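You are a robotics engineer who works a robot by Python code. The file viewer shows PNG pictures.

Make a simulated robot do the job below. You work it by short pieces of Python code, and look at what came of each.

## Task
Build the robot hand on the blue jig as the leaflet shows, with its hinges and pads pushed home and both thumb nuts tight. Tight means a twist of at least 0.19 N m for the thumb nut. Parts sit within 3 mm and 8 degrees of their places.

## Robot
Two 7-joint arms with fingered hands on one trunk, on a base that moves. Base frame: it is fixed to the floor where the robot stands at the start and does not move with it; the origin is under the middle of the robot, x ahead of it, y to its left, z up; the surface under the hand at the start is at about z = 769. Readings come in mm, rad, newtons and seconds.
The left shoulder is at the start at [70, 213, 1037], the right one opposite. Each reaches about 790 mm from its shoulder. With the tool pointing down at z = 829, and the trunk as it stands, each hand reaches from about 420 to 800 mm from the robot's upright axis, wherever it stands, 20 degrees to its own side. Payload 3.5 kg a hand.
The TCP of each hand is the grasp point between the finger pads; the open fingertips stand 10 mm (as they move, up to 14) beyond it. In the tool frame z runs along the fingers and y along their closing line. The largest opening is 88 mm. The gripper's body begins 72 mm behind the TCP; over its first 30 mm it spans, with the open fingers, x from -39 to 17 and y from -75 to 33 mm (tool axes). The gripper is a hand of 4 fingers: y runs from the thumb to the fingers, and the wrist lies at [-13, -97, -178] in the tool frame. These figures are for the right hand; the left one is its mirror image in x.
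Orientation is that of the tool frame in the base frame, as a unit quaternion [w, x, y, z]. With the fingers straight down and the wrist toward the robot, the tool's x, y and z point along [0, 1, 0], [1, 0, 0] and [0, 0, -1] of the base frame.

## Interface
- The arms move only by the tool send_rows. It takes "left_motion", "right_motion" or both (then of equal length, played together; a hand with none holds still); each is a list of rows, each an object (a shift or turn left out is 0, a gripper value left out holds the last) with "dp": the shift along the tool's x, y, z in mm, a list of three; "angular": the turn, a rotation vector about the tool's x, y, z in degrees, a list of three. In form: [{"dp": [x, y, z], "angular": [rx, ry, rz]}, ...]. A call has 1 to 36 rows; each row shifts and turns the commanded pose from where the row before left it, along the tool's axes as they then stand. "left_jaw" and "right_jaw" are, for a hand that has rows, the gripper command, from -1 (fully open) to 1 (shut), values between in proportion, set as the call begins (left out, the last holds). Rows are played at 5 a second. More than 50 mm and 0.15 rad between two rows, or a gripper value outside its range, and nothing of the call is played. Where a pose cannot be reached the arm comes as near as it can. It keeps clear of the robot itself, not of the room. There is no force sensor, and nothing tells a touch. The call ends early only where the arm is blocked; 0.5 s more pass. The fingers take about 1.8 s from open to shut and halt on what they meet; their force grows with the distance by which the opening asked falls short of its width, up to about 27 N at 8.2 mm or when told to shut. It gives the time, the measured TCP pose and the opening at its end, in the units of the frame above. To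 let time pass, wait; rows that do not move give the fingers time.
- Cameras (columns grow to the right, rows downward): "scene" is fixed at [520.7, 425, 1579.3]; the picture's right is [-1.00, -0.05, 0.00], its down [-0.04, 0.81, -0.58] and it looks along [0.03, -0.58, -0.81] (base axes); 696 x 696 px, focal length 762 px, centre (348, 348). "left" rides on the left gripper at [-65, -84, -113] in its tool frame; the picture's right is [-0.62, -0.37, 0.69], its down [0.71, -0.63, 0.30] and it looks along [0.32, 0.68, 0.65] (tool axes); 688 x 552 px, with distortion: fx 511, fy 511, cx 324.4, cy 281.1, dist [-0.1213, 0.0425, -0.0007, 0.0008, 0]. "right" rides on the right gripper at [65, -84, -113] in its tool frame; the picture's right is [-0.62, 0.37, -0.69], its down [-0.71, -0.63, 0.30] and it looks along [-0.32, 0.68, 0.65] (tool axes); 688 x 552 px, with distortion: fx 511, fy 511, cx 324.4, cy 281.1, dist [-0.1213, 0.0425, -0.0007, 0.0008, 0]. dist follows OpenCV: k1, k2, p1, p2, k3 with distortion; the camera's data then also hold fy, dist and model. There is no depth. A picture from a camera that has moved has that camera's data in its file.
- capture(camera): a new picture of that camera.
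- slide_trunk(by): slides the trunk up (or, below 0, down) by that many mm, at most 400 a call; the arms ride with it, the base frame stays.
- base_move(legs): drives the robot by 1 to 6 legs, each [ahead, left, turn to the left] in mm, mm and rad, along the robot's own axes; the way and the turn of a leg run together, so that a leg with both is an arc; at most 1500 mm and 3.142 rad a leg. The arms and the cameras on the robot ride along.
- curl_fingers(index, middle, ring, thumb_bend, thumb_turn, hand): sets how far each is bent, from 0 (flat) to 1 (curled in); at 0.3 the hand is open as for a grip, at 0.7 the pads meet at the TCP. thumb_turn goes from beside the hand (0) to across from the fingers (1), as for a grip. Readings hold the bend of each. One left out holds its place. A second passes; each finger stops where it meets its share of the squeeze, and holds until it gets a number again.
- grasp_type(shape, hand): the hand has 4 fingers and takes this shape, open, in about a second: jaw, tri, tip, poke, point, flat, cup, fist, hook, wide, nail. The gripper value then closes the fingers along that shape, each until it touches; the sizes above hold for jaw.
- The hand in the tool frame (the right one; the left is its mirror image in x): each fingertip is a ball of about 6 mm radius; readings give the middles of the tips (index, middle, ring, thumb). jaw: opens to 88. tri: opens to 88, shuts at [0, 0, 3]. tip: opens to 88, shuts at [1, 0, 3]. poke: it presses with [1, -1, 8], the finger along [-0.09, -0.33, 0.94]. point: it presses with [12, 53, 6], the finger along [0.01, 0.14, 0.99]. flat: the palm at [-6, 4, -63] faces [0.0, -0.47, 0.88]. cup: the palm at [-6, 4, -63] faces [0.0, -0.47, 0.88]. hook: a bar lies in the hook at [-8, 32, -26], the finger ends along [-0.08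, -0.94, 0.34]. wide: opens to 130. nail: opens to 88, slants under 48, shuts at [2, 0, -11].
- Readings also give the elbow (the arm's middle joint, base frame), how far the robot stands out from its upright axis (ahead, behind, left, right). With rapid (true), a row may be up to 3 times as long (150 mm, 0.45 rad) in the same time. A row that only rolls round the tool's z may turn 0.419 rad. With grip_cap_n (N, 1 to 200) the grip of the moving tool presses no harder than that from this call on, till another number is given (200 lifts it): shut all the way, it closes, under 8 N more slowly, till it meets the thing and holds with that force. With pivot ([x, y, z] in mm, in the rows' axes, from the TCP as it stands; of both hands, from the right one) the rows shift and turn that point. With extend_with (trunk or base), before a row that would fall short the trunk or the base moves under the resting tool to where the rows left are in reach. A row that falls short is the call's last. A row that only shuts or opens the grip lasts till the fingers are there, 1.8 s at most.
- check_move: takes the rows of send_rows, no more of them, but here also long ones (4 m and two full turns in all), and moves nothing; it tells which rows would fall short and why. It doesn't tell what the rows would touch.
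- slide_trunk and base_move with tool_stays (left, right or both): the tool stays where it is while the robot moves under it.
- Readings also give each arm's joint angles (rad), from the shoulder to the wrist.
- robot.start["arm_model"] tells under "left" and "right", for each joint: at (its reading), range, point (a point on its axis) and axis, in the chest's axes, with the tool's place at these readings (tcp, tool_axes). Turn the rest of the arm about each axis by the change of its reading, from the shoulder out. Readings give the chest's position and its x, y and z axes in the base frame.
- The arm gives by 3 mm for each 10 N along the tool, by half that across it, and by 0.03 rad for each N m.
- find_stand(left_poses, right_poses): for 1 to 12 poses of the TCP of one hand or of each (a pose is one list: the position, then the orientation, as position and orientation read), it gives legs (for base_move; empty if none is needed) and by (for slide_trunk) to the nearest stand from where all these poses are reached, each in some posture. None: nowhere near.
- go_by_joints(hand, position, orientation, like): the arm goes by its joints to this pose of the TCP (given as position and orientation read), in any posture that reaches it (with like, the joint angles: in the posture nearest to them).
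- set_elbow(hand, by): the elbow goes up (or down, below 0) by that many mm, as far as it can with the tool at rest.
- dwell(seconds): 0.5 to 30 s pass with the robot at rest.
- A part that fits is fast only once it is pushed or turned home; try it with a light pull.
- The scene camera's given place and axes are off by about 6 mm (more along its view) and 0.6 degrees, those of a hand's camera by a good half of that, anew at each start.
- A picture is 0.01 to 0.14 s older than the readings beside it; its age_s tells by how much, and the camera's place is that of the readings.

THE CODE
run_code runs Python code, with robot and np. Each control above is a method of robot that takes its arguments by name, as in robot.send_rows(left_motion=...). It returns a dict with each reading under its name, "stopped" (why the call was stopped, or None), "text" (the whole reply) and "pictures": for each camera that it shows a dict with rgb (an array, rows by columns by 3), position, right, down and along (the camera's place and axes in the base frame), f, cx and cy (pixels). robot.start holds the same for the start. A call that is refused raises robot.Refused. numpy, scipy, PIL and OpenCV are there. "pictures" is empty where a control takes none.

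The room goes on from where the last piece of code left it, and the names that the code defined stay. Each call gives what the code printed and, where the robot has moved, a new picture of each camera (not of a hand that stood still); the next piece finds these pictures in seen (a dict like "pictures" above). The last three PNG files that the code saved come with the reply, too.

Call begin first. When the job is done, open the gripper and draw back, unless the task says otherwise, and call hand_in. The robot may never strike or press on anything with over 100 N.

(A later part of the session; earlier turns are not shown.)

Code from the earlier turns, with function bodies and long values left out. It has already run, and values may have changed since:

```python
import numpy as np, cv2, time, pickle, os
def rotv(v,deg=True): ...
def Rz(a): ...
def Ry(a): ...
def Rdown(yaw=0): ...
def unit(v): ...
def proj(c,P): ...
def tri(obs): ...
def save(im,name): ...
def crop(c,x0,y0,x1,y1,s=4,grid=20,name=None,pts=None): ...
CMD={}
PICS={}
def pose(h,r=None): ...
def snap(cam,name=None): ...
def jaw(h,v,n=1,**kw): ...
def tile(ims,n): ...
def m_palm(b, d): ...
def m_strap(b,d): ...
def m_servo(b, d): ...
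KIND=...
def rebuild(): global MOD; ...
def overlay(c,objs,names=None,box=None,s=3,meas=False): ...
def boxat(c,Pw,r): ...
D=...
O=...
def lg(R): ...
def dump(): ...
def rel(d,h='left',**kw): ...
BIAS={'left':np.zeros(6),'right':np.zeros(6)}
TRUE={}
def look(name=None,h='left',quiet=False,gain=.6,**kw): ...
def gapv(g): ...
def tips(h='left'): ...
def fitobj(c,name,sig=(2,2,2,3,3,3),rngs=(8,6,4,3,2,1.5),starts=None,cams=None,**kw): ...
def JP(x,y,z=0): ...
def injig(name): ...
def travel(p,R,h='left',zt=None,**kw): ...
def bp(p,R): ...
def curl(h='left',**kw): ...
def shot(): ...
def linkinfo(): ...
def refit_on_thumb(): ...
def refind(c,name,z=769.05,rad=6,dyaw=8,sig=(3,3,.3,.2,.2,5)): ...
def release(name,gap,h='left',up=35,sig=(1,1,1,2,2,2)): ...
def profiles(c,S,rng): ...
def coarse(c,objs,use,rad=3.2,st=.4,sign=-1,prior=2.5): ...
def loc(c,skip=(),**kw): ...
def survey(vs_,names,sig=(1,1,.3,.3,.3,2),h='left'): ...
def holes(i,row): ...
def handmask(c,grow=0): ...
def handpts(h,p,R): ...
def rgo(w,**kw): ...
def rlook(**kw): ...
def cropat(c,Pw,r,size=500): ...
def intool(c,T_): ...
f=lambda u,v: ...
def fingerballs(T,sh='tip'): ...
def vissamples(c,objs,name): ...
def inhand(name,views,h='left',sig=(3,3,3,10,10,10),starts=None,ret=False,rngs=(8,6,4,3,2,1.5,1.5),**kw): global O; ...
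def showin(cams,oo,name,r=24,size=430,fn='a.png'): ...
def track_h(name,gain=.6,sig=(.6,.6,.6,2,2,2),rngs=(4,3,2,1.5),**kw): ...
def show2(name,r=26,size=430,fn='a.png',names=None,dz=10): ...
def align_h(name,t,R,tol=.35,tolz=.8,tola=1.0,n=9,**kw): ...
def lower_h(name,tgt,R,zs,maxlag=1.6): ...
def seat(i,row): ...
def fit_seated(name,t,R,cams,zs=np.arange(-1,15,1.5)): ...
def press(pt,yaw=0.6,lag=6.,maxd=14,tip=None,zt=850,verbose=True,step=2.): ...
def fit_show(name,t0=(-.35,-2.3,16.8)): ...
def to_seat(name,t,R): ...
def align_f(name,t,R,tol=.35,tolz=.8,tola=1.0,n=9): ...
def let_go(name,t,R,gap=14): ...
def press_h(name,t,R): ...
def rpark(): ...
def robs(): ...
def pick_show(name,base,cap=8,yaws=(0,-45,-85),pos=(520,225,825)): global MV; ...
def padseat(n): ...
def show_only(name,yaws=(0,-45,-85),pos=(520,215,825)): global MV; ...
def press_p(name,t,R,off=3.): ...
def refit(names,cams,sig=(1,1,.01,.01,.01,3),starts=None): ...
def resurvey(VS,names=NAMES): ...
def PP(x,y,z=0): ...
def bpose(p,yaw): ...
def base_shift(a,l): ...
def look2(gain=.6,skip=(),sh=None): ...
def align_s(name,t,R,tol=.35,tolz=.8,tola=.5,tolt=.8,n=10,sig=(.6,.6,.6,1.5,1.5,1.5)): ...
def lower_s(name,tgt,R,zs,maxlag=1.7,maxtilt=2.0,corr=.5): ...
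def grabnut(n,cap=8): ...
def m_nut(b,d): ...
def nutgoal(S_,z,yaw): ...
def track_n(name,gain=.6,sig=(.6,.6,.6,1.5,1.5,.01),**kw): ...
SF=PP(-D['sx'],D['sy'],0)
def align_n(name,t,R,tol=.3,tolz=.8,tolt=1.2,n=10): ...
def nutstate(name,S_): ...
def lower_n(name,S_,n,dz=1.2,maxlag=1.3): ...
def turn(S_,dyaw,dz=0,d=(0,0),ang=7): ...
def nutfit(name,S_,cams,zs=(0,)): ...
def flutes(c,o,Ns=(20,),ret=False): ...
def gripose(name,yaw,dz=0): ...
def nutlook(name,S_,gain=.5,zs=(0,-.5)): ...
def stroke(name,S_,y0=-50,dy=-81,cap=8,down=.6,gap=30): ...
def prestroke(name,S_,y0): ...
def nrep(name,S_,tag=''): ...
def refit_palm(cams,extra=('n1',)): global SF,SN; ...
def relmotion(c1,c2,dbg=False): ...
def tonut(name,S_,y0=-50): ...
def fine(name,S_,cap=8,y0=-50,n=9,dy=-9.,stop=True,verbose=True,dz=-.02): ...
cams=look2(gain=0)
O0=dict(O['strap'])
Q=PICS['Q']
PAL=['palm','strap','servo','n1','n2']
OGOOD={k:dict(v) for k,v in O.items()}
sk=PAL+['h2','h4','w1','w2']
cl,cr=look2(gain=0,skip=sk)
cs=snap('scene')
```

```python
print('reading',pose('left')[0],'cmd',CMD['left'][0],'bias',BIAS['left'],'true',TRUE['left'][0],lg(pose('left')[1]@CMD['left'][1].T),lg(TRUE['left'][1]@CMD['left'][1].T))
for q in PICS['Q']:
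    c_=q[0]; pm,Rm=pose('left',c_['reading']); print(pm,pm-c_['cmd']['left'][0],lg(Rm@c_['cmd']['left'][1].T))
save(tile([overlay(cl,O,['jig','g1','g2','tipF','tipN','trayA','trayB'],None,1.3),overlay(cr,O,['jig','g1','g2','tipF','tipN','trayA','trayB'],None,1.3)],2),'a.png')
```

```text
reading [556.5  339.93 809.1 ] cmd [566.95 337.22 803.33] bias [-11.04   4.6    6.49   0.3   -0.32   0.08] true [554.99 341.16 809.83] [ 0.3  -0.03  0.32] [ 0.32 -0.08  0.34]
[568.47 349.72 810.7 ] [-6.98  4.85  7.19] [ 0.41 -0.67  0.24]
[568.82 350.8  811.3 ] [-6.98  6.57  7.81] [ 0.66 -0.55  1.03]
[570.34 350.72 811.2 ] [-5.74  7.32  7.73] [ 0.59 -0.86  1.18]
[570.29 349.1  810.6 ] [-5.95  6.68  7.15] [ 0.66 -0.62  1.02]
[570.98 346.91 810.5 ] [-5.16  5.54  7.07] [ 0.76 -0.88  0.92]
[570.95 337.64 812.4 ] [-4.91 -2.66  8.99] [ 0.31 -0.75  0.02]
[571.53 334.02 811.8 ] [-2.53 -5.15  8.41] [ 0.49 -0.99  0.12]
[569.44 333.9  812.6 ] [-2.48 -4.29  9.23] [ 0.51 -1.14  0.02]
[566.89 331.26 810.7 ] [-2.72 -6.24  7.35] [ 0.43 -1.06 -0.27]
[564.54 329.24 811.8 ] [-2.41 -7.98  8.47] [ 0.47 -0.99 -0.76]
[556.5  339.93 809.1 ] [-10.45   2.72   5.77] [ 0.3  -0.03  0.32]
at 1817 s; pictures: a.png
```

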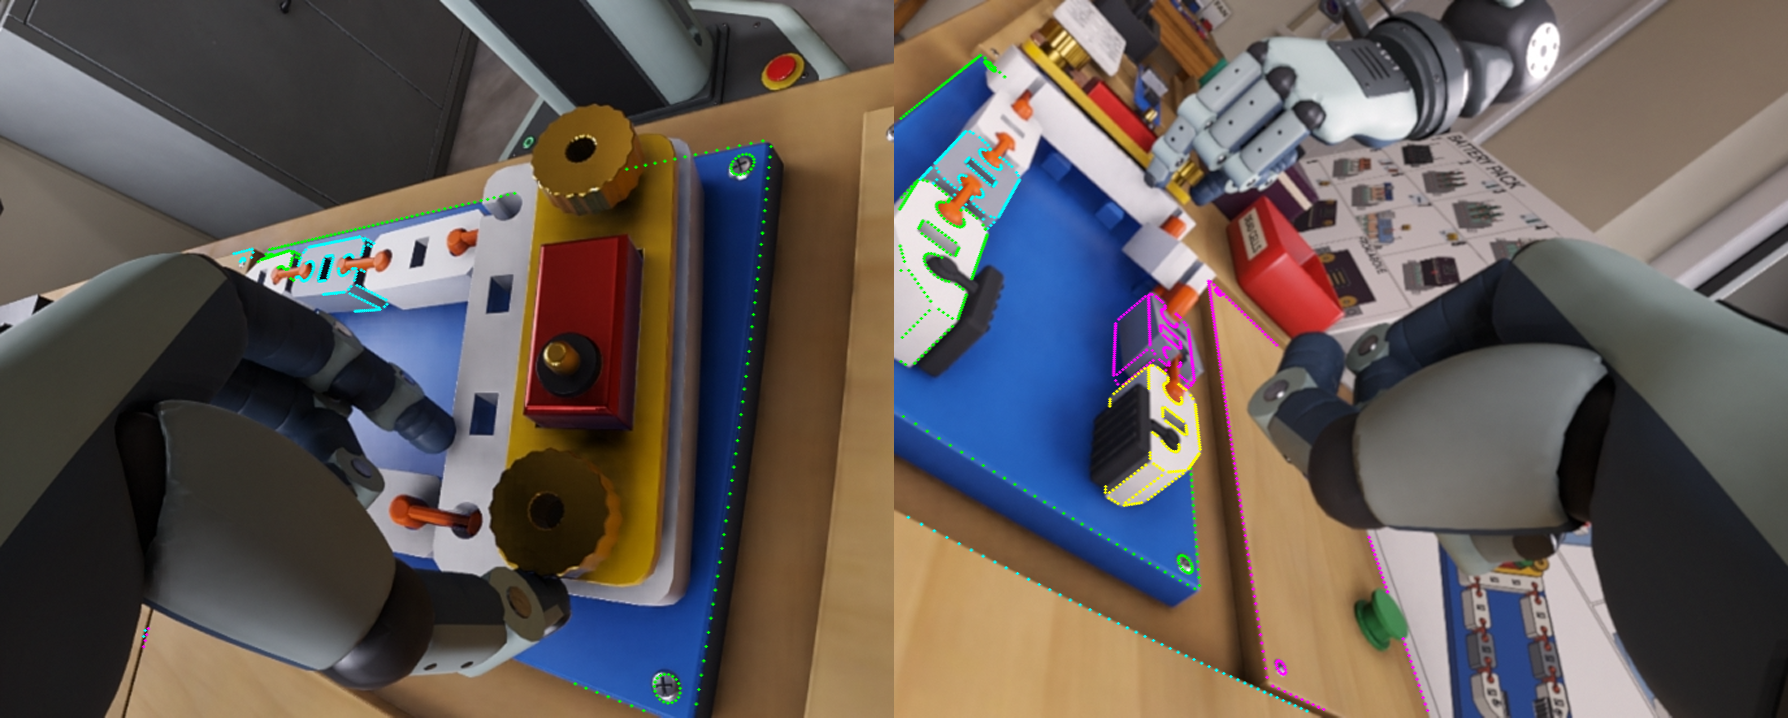

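```python
def sub(b,f,d,off):
    n=(len(b.P),len(b.cyl),len(b.sol)); f(b,d); off=np.array(off,float); b.g=0
    for i in range(n[0],len(b.P)): b.P[i]=b.P[i]+off
    for i in range(n[1],len(b.cyl)): x,y,r,z0,z1,g=b.cyl[i]; b.cyl[i]=(x+off[0],y+off[1],r,z0+off[2],z1+off[2],g)
    for i in range(n[2],len(b.sol)): o,hs,z0,z1=b.sol[i]; b.sol[i]=(o+off[:2],[h+off[:2] for h in hs],z0+off[2],z1+off[2])
REL={k:OGOOD['palm']['R'].T@(OGOOD[k]['t']-OGOOD['palm']['t']) for k in PAL}; print(REL)
REL['n1']=np.array([-D['sx'],-D['sy'],30.4]); REL['n2']=np.array([-D['sx'],D['sy'],30.4])
def m_asm(b,d):
    m_palm(b,d); b.g=0; sub(b,m_servo,d,REL['servo']); sub(b,m_strap,d,REL['strap']); sub(b,m_nut,d,REL['n1']); sub(b,m_nut,d,REL['n2'])
KIND['asm']=m_asm; rebuild()
for k in PAL: O.pop(k)
X=np.array([(-27,-40,39.1),(-27,40,39.1),(-27.3,10.3,44.2),(1,-42,17.8),(1,42,17.8),(0,-16,17.8),(0,16,17.8)],float)
U=np.array([(446,113),(420,392),(426,271),(390,158),(359,400),(384,225),(372,318)],float)
from scipy.optimize import least_squares
def fitpts(obs,t0,R0):
    f=lambda x:np.concatenate([(proj(c_,X_@(rotv(x[3:])@R0).T+t0+x[:3])-U_).ravel() for c_,X_,U_ in obs])
    s=least_squares(f,np.zeros(6)); return t0+s.x[:3],rotv(s.x[3:])@R0,np.abs(s.fun).max()
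t_,R_,e=fitpts([(cl,X,U),(cr,X[2:3],np.array([(197.5,87.)]))],OGOOD['palm']['t'],OGOOD['palm']['R']); print(e)
O['asm']=dict(kind='asm',t=t_,R=R_); print(injig('asm'))
out=fitobj(None,'asm',(2,2,2,2,2,2),rngs=(5,3,2,1.5),cams=[cl,cr]); print(injig('asm'),out['score'])
save(tile([overlay(cl,O,['asm'],(260,60,620,540),2),overlay(cr,O,['asm'],(20,0,300,260),3.4)],2),'a.png')
```

```text
{'palm': array([0., 0., 0.]), 'strap': array([-27.8 ,  -0.25,  20.69]), 'servo': array([-27.45,  -0.09,   1.34]), 'n1': array([-27.02, -40.18,  30.41]), 'n2': array([-27.07,  39.96,  30.16])}
1.737552652144359
(array([-3.5 , -4.32,  9.65]), array([  0.22, -13.18,   5.94]))
(array([-4.19, -3.74, 10.46]), array([  0.59, -12.83,   5.96])) (987, 2162)
at 1817 s; pictures: a.png
```

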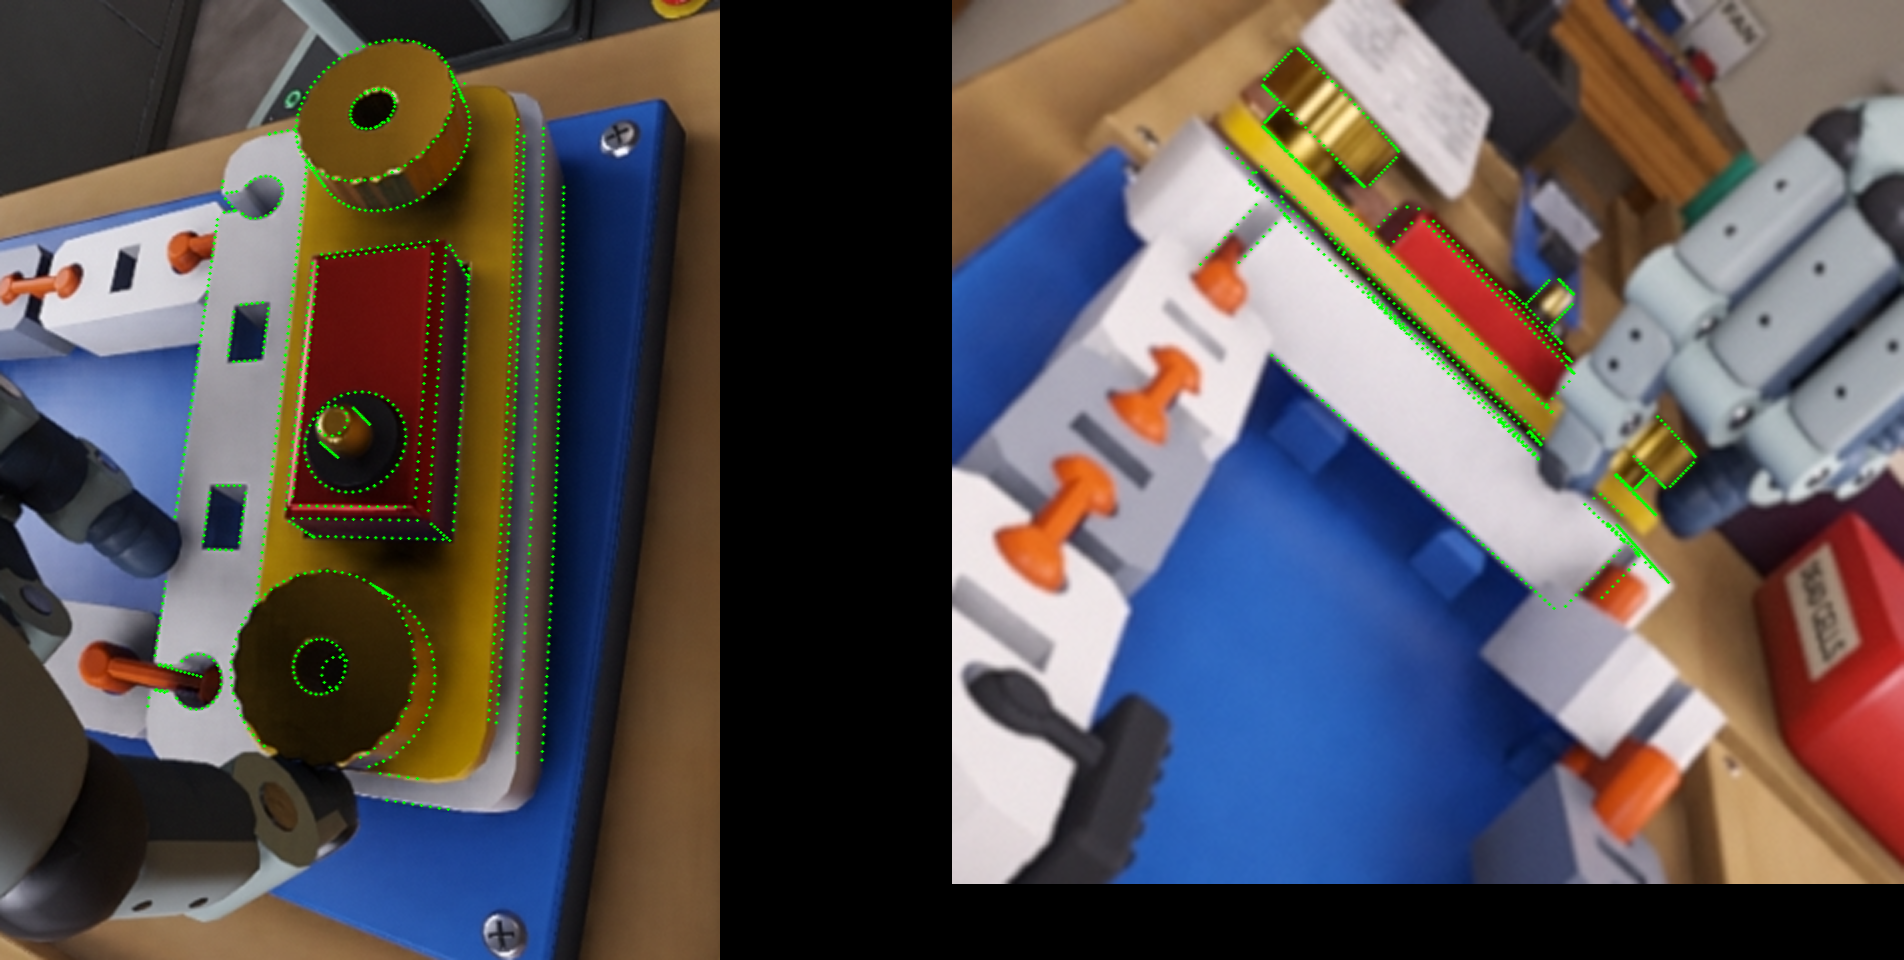

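```python
for k in ('h2','h3','h4','w2'): O[k]['wt']=0.0001
O['asm']['wt']=.0001
SK=['asm','h2','h3','h4','w2']
jaw('left',gapv(60),grip_cap_n=8); print(tips()[[0,3]].tolist(),pose('left')[0])
cams=look2(gain=1,skip=SK); O['asm']['wt']=1; out=fitobj(None,'asm',(2,2,2,2,2,2),rngs=(6,4,3,2,1.5),cams=list(cams)); print(injig('asm'),out['score'],TRUE['left'][0],BIAS['left'])
rel((1.5,0,8),step=2)
cams=look2(gain=1,skip=SK); out=fitobj(None,'asm',(2,2,2,2,2,2),rngs=(6,4,3,2,1.5),cams=list(cams)); print(injig('asm'),out['score'],TRUE['left'][0],BIAS['left'])
save(tile([crop(cams[0],240,60,620,540,2),crop(cams[1],20,0,300,260,3.4)],2),'a.png')
```

```text
[[-0.3, 37.1, 3.4], [1.1, -36.4, 2.9]] [556.06 339.67 808.8 ]
(array([-4.13, -3.84, 10.55]), array([  0.6 , -12.89,   5.98])) (1032, 2187) [554.6  341.25 809.36] [-12.35   4.04   6.03   0.37  -0.07   0.38]
(array([-4.23, -3.73, 10.59]), array([  0.62, -12.92,   5.95])) (1134, 2329) [556.13 341.12 817.43] [-12.32   3.91   6.1    0.39  -0.04   0.31]
at 1820 s; pictures: scene, left, a.png
```

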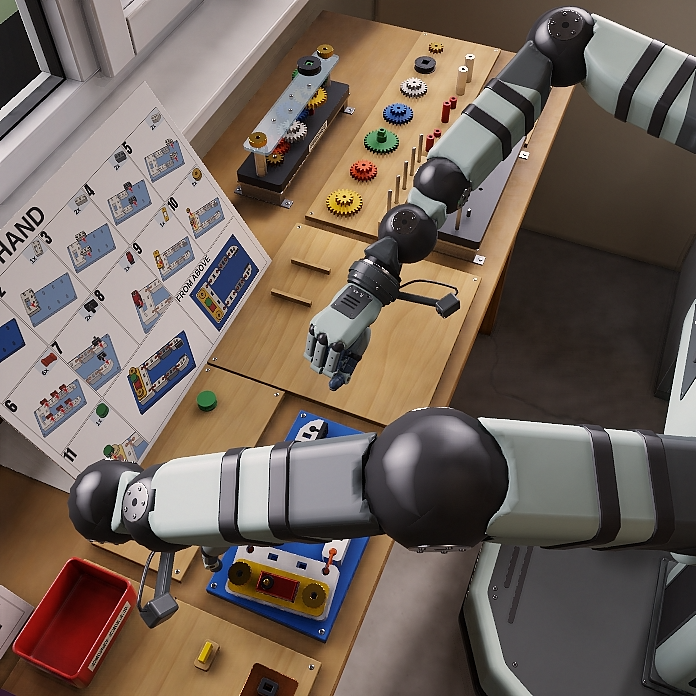

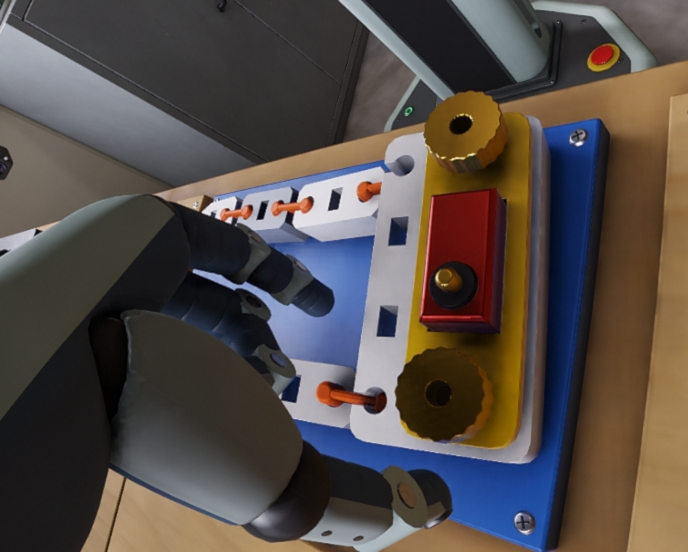

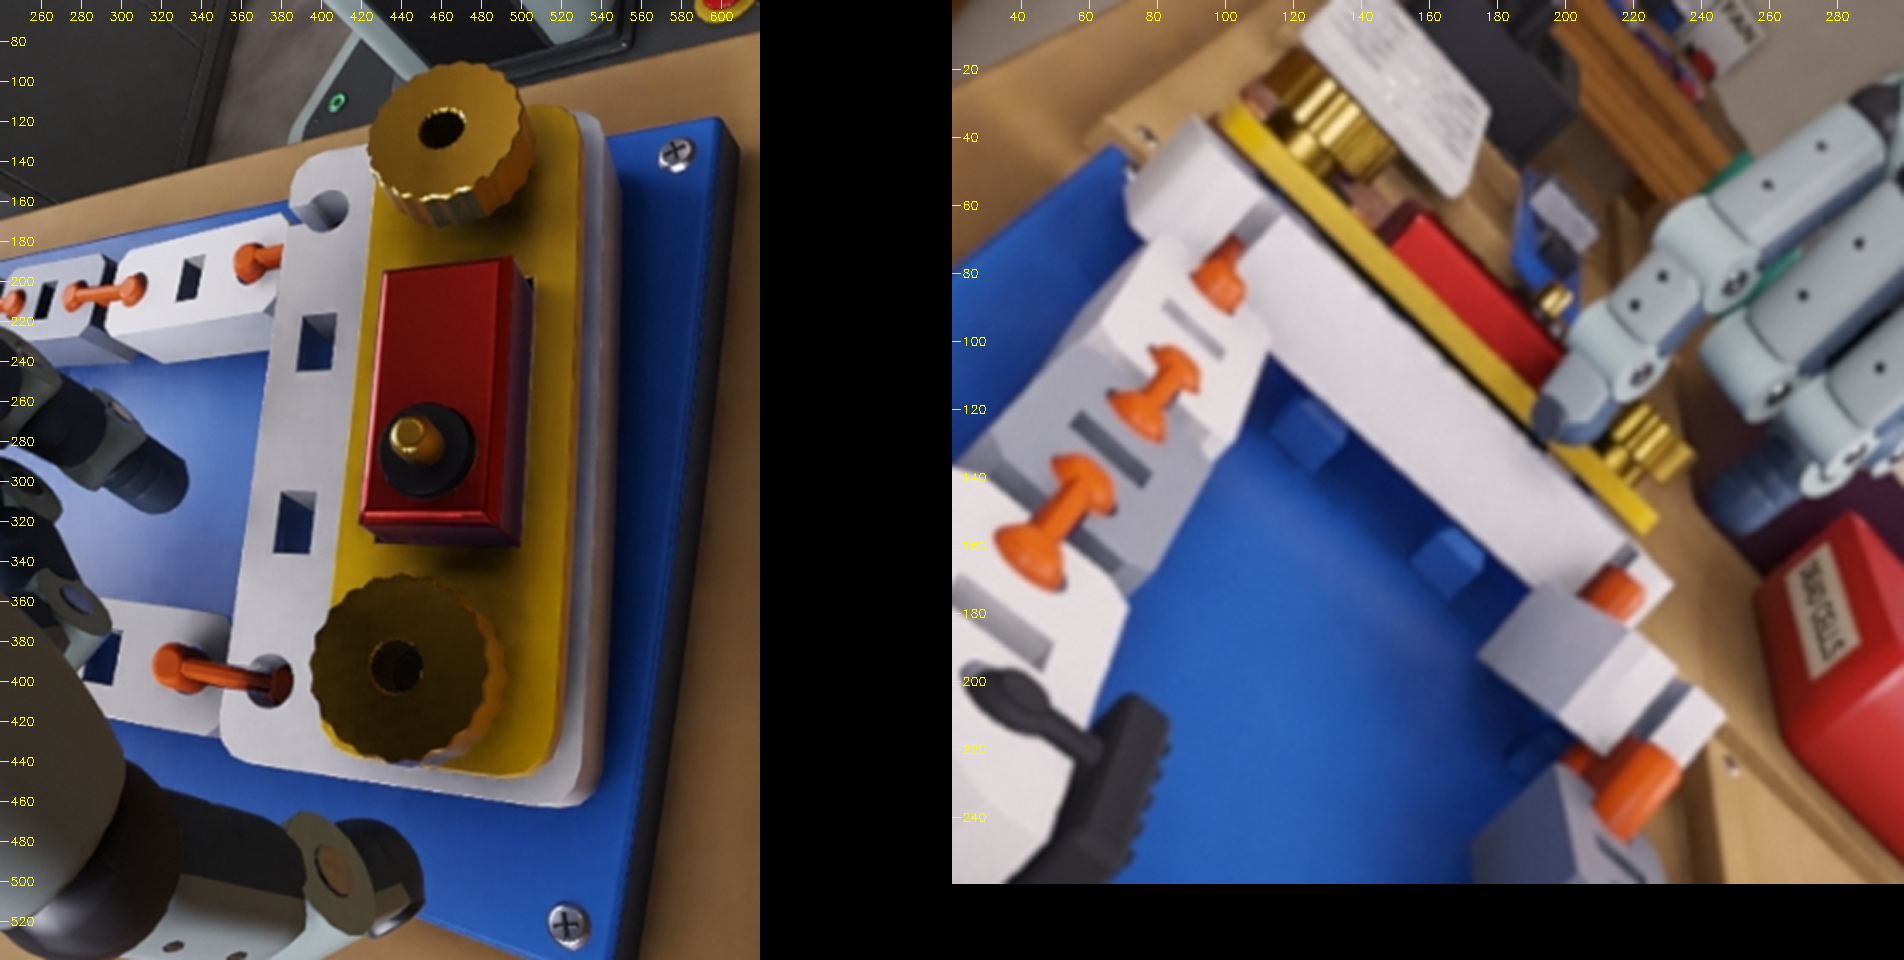

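```python
rel((0,0,35),step=8); look(quiet=True,gain=1,skip=SK)
VS=[]
for (x,y,z,yw) in [(560,290,850,-120),(575,280,848,-75),(585,280,846,-30),(580,300,846,10),(570,305,846,50),(500,320,846,10),(500,305,846,-50)]:
    travel([x,y,z],Rdown(yw),zt=850,yaw=yw); VS.append(look(quiet=True,skip=['h2','h3','h4','w2']))
cr=rlook(skip=['h2','h3','h4','w2'])
ims=[]
for c_ in VS[:5]+[cr]:
    b=boxat(c_,JP(35,42,20),58); ims.append(crop(c_,*b,600/(b[2]-b[0])))
save(tile(ims,3),'a.png')
ims=[]
for c_ in VS[5:]+[cr]:
    b=boxat(c_,JP(12,-42,15),35); ims.append(crop(c_,*b,600/(b[2]-b[0])))
save(tile(ims,3),'b.png')
```

```text
at 1837 s; pictures: scene, left, a.png, b.png
```

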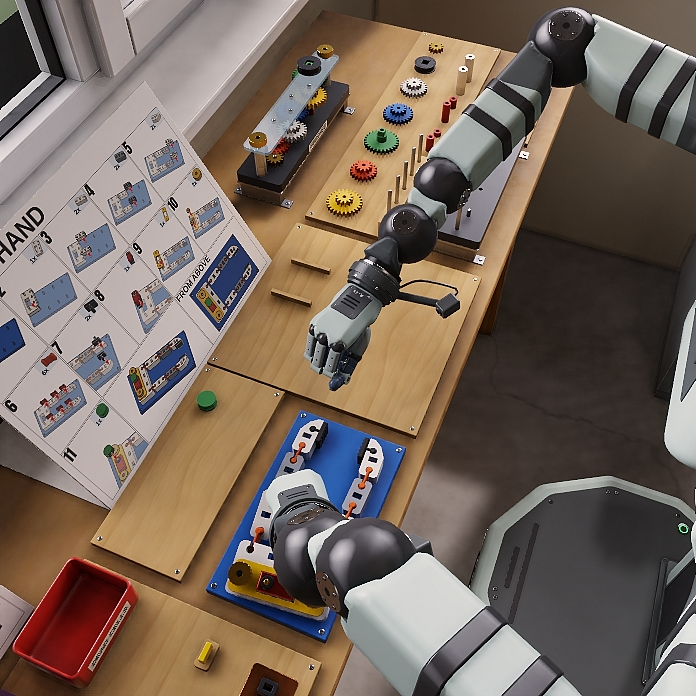

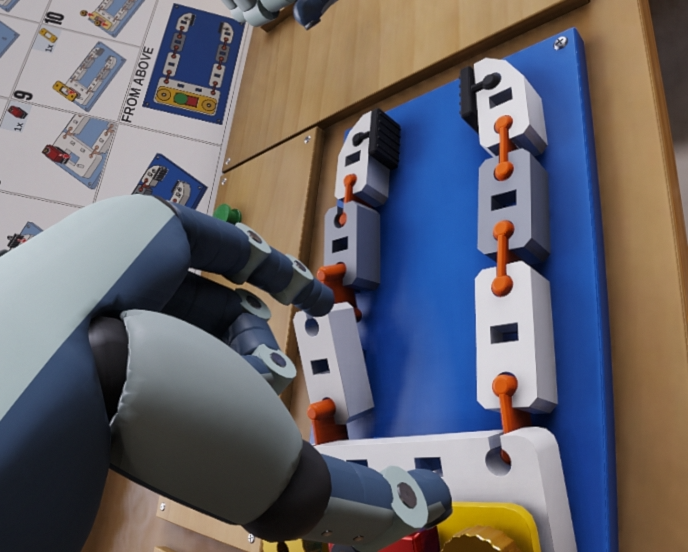

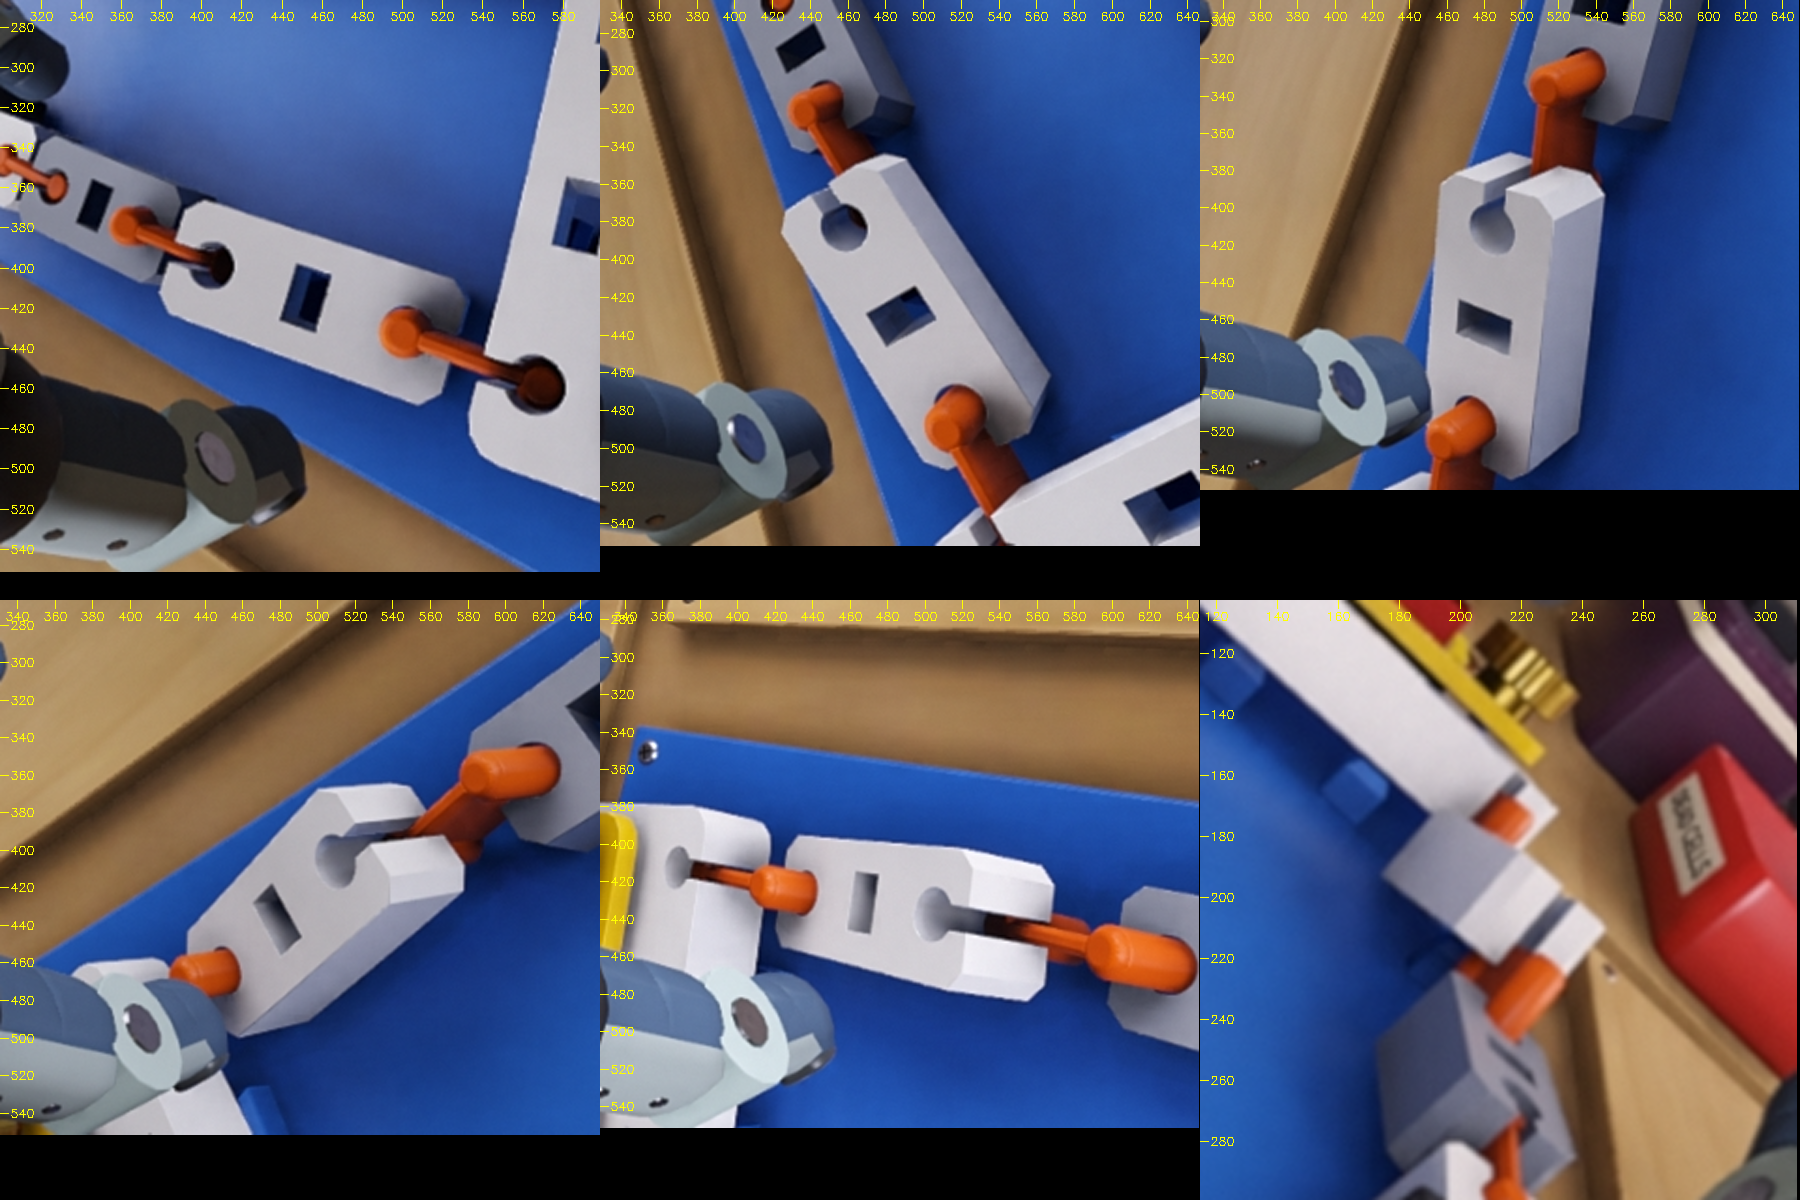

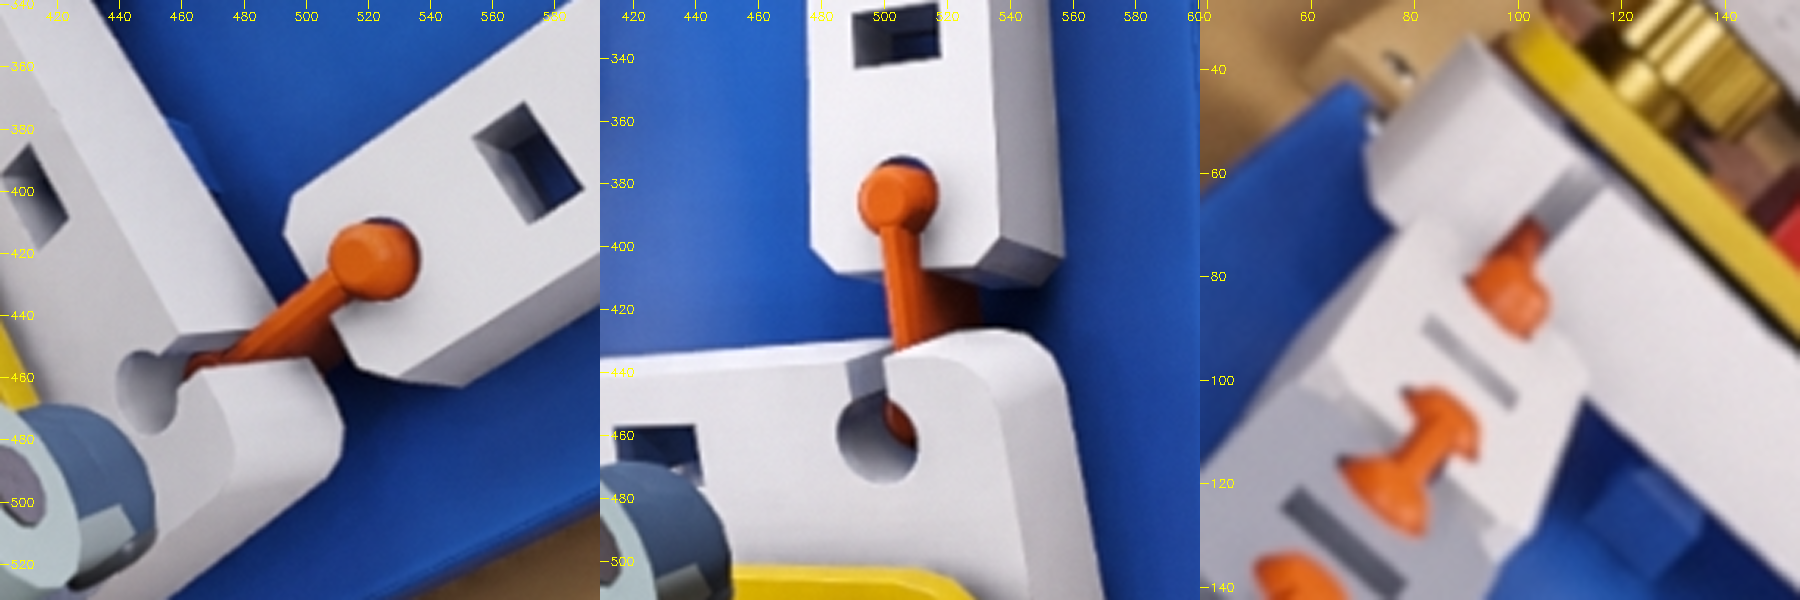

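```python
for k in ('h2','h3','h4','w2'): O[k]['wt']=1
def tj(obs):
    P_,res=tri(obs); return P_,res
def J(P_): return O['jig']['R'].T@(np.array(P_)-O['jig']['t'])
A=VS
pts=dict(w2_hole_tip=[(A[1],(458,384)),(A[2],(484,411)),(A[3],(511,403)),(A[4],(506,437))],
 w2_peg=[(A[0],(452,415)),(A[1],(488,430)),(A[2],(480,464)),(A[3],(479,438)),(A[4],(470,431))],
 w2_hole_palm=[(A[1],(520,481)),(A[2],(472,516))],
 h4_top_w=[(A[0],(498,432)),(A[1],(513,490)),(A[2],(457,525)),(A[3],(427,466)),(A[4],(414,421))],
 h3_top_g=[(A[0],(363,379)),(A[1],(436,320)),(A[2],(513,336)),(A[3],(586,361)),(A[4],(598,455))],
 h2_top_w=[(A[5],(517,423)),(A[6],(499.5,386))])
PT={}
for k,v in pts.items(): PT[k],res=tri(v); print(k,J(PT[k]),[r.tolist() for r in res])
Rj=O['jig']['R']
def fit6(n,t,R,starts=None,sig=(2,2,2,4,4,4),cams=None,rngs=(8,6,4,3,2,1.5)):
    O[n]=dict(O[n],t=np.array(t,float),R=R); out=fitobj(None,n,sig,rngs=rngs,cams=cams or VS+[cr],starts=starts); print(n,*injig2(n),out['score'])
def injig2(n):
    o=O[n]; R_=Rj.T@o['R']
    if R_[0,0]<-.5: R_=R_@Rz(180)
    return J(o['t']),lg(R_)
ex=unit(PT['w2_hole_tip']-PT['w2_peg']); ey=unit(np.cross([0,0,1],ex)); R_=np.c_[ex,ey,np.cross(ex,ey)]
fit6('w2',PT['w2_peg']-R_@[0,0,D['H']],R_)
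O['g1']['R']=Rj.copy()
fit6('g1',O['g1']['t']+[0,0,1],Rj,starts=[[0,0,z,*(Rj@[0,a,0])] for z,a in [(0,0),(2,-6),(3,-10)]])
for n in ('w1','tipF','g2'): fit6(n,O[n]['t'],O[n]['R'],sig=(1,1,1,2,2,2),rngs=(4,3,2,1.5))
```

```text
w2_hole_tip [47.93 41.98 31.63] [[0.3, -0.8], [1.7, -1.0], [-3.7, 1.0], [1.7, -0.9]]
w2_peg [31.17 40.36 25.26] [[0.6, -0.1], [1.1, -0.4], [1.8, -1.2], [-2.3, -2.3], [-0.8, 0.3]]
w2_hole_palm [13.36 38.66 21.61] [[-0.9, 0.2], [0.8, 0.5]]
h4_top_w [10.74 38.93 28.69] [[1.0, 0.6], [-1.4, -0.5], [1.4, -0.7], [-0.9, 0.1], [-0.2, 0.6]]
h3_top_g [74.08 42.3  29.03] [[-0.9, 0.2], [1.4, 1.1], [2.0, -1.7], [-3.7, -1.2], [0.6, 1.5]]
h2_top_w [ 21.92 -42.81  21.33] [[-0.8, -0.6], [0.9, -0.3]]
w2 [37.45 40.7   9.97] [  0.58 -22.2    3.66] (1365, 2121)
g1 [94.47 42.11  3.  ] [-0.12 -7.32 -0.01] (1140, 1741)
w1 [ 41.13 -42.13   0.18] [-0.1   0.08  2.62] (881, 1060)
tipF [142.93  42.32   0.22] [0.01 0.01 1.38] (949, 1178)
g2 [ 93.92 -42.16   0.14] [-0.07  0.09 -0.74] (775, 954)
at 1837 s; pictures: none, as the robot has not moved
```

```python
def hinge_from_top(n,P_,pitches,yaw=0,side=1):
    best=None
    for a in pitches:
        R_=Rj@Rz(yaw)@Ry(a); O[n]=dict(O[n],t=P_-R_@[side*D['hs']/2,0,20],R=R_,wt=1)
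        out=fitobj(None,n,(1.5,1.5,1.5,4,4,4),rngs=(5,4,3,2,1.5),cams=VS+[cr])
        if best is None or out['score'][0]>best[0][0]: best=(out['score'],dict(O[n]))
    O[n]=best[1]; print(n,*injig2(n),best[0])
hinge_from_top('h4',PT['h4_top_w'],(-13,-17,-21),2); hinge_from_top('h3',PT['h3_top_g'],(-10,-15,-20),1); hinge_from_top('h2',PT['h2_top_w'],(-2,-5,-8),6)
hinge_from_top('h1',JP(129,42,20.3),(0,-3,-6),0)
def sideview(names,fn='b.png',x0=-60,x1=175,s=7):
    im=np.full((int(60*s),int((x1-x0)*s),3),255,np.uint8); f=lambda P_:np.round(np.c_[(P_[:,0]-x0)*s,(52-P_[:,2])*s]).astype(np.int32)
    def box(n,xa,xb,za,zb,col,y=0):
        o=O[n]; Pl=np.array([(xa,y,za),(xb,y,za),(xb,y,zb),(xa,y,zb)],float); Pw=(Pl@o['R'].T+o['t']-O['jig']['t'])@Rj; cv2.polylines(im,[f(Pw)],True,col,1,cv2.LINE_AA)
    cv2.line(im,(0,52*s),(im.shape[1],52*s),(0,0,255),1)
    for x in (0,D['x1'],D['x2'],D['x3']): cv2.polylines(im,[f(np.array([(x-2.9,0,0),(x-2.9,0,8.5),(x-1.15,0,10.9),(x+1.15,0,10.9),(x+2.9,0,8.5),(x+2.9,0,0)]))],True,(0,0,255),1,cv2.LINE_AA)
    for n in names:
        k=O[n]['kind']
        if k=='hinge':
            for x in (-11,11): box(n,x-3.9,x+3.9,0,20,(255,100,0))
            box(n,-7.1,7.1,.3,19.7,(255,160,60))
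        elif k=='asm':
            y=42 if 'w2' in names else -42; box(n,-47,9,0,18,(0,0,0),y); box(n,-3.2,5.2,0,18,(0,160,0),y); box(n,-39,-15,30.4,39.1,(160,120,0),y); box(n,-3.2,3.2,0,18,(0,160,200),y*16/42)
        else:
            a,b={'white':(-26,26),'grey':(-21,21)}.get(k,(-22,26)); box(n,a,b,0,18,(0,0,0)); box(n,-3.2,3.2,0,18,(0,160,200)); box(n,a+3.8,a+12.2,0,18,(0,160,0))
            if k in('white','grey'): box(n,b-12.2,b-3.8,0,18,(0,160,0))
    return im
save(np.vstack([sideview(['asm','h4','w2','h3','g1','h1','tipF']),sideview(['asm','h2','w1','h6','g2','h5','tipN'])]),'b.png')
ims=[]
for c_ in [VS[0],VS[1],VS[2],VS[3],VS[4],cr]:
    b=boxat(c_,JP(45,42,20),62); ims.append(overlay(c_,O,['h4','w2','h3','g1'],b,600/(b[2]-b[0])))
save(tile(ims,3),'a.png'); dump()
```

```text
h4 [ 6.12 39.12  7.04] [  1.83 -18.52   2.28] (168, 523)
h3 [71.48 42.23  7.6 ] [  0.73 -24.39   0.93] (229, 684)
h2 [ 12.81 -43.44   0.79] [ 1.88 -4.97  6.25] (98, 290)
h1 [118.57  43.44   0.09] [ 5.01 -1.74 -1.87] (207, 503)
at 1837 s; pictures: b.png, a.png
```

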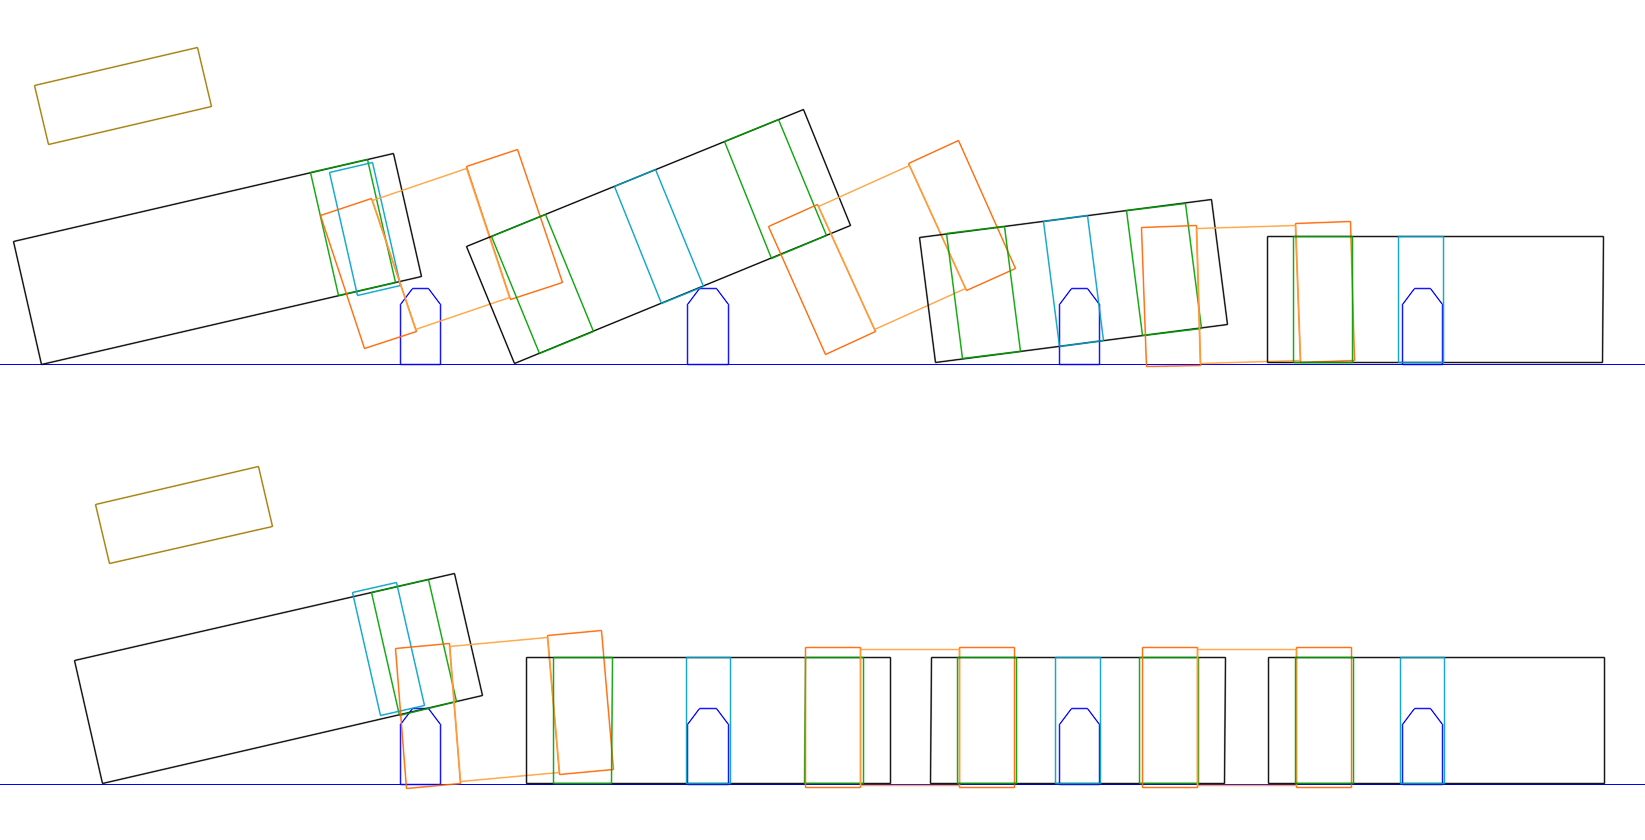

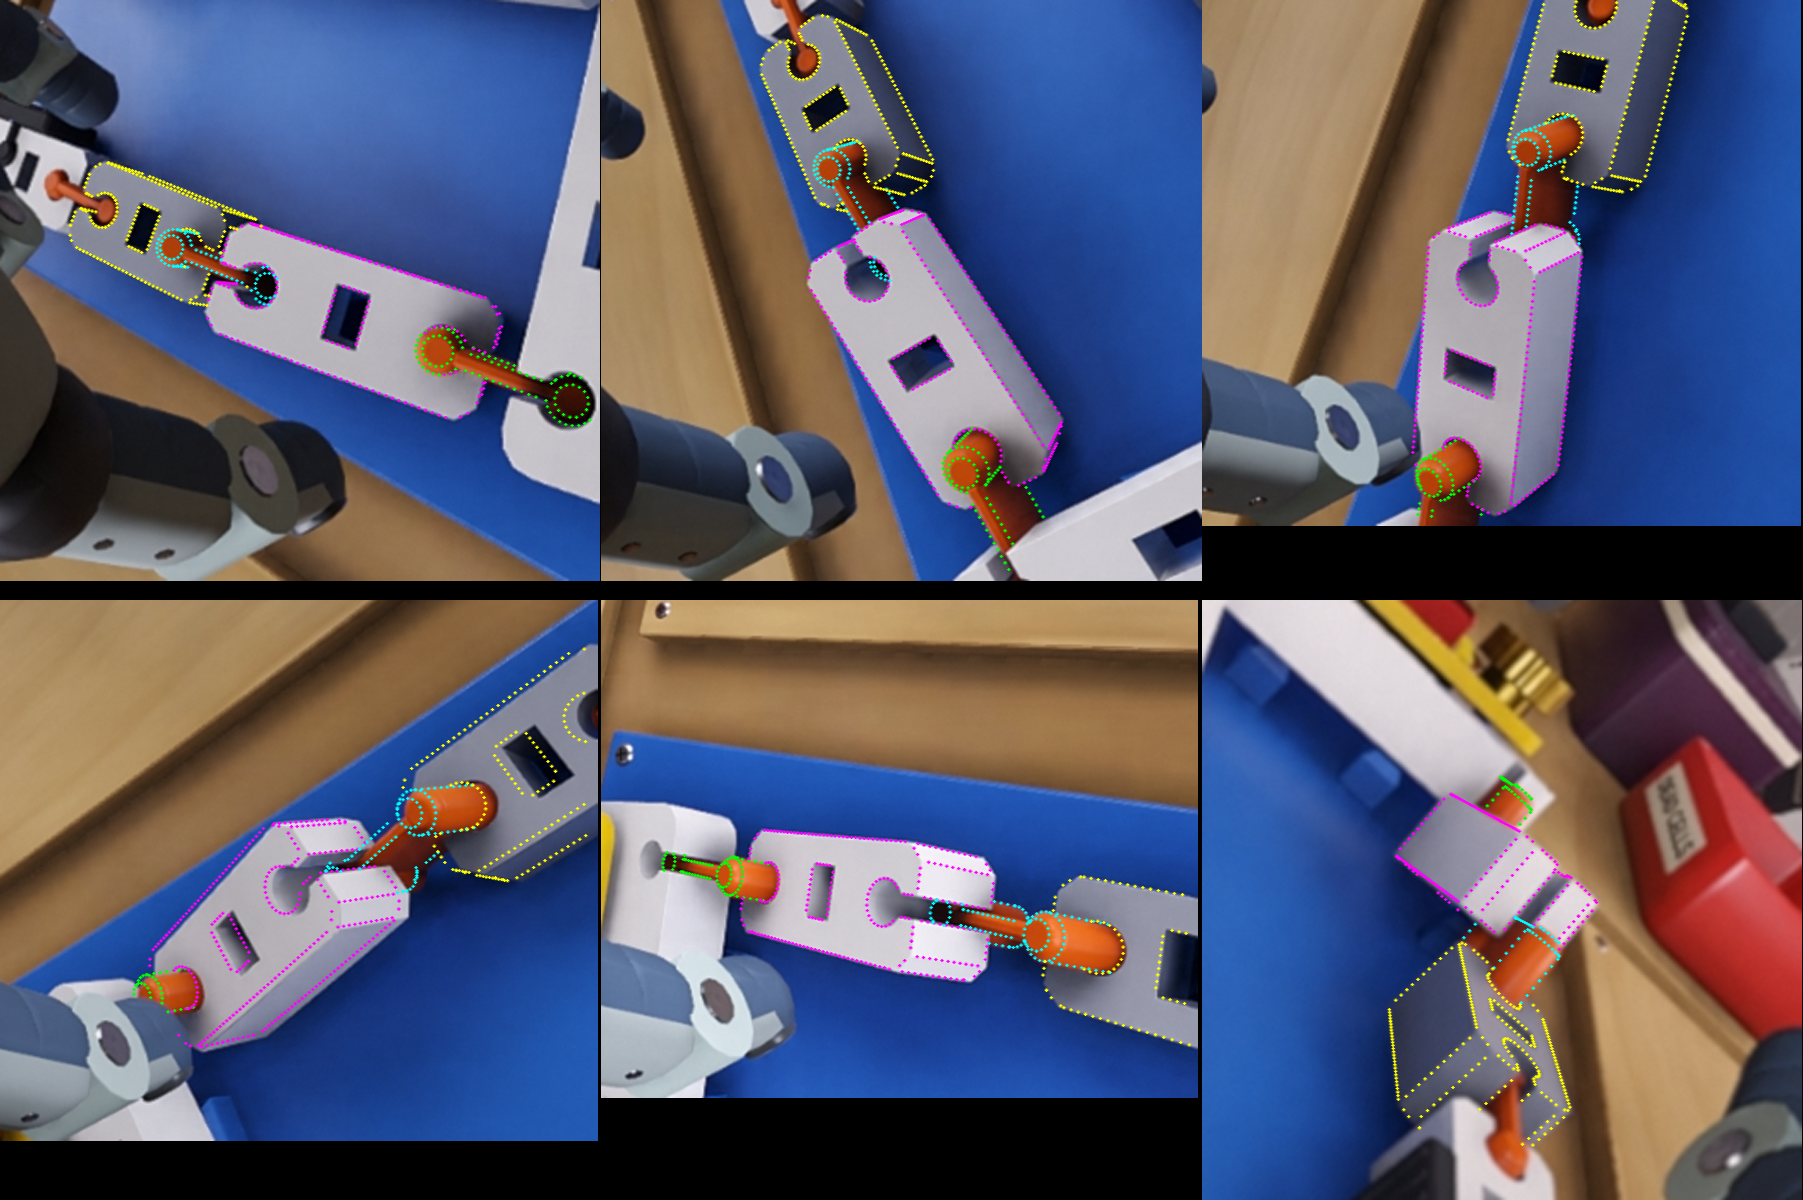

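```python
import os, glob
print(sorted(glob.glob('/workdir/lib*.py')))
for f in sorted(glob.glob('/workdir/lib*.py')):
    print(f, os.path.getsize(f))
print(list(O.keys()))
for c in ['left','right','scene']:
    r=robot.capture(camera=c)
    from PIL import Image
    Image.fromarray(r['pictures'][c]['rgb']).save(f'/workdir/cur_{c}.png')
print(r['text'])
```

```text
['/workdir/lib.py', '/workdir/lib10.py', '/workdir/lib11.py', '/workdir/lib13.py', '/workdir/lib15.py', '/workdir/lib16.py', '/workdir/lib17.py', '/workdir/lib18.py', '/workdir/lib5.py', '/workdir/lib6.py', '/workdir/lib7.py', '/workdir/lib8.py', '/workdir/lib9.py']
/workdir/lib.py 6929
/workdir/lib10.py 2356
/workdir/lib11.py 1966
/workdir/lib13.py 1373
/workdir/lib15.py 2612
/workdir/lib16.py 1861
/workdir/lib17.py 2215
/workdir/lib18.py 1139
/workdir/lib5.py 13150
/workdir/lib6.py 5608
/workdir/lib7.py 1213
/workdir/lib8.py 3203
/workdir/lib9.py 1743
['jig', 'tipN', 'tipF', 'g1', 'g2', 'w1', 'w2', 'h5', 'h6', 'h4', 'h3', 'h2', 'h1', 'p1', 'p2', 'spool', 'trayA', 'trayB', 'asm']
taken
at 1837 s; pictures: cur_left.png, cur_right.png, cur_scene.png
```

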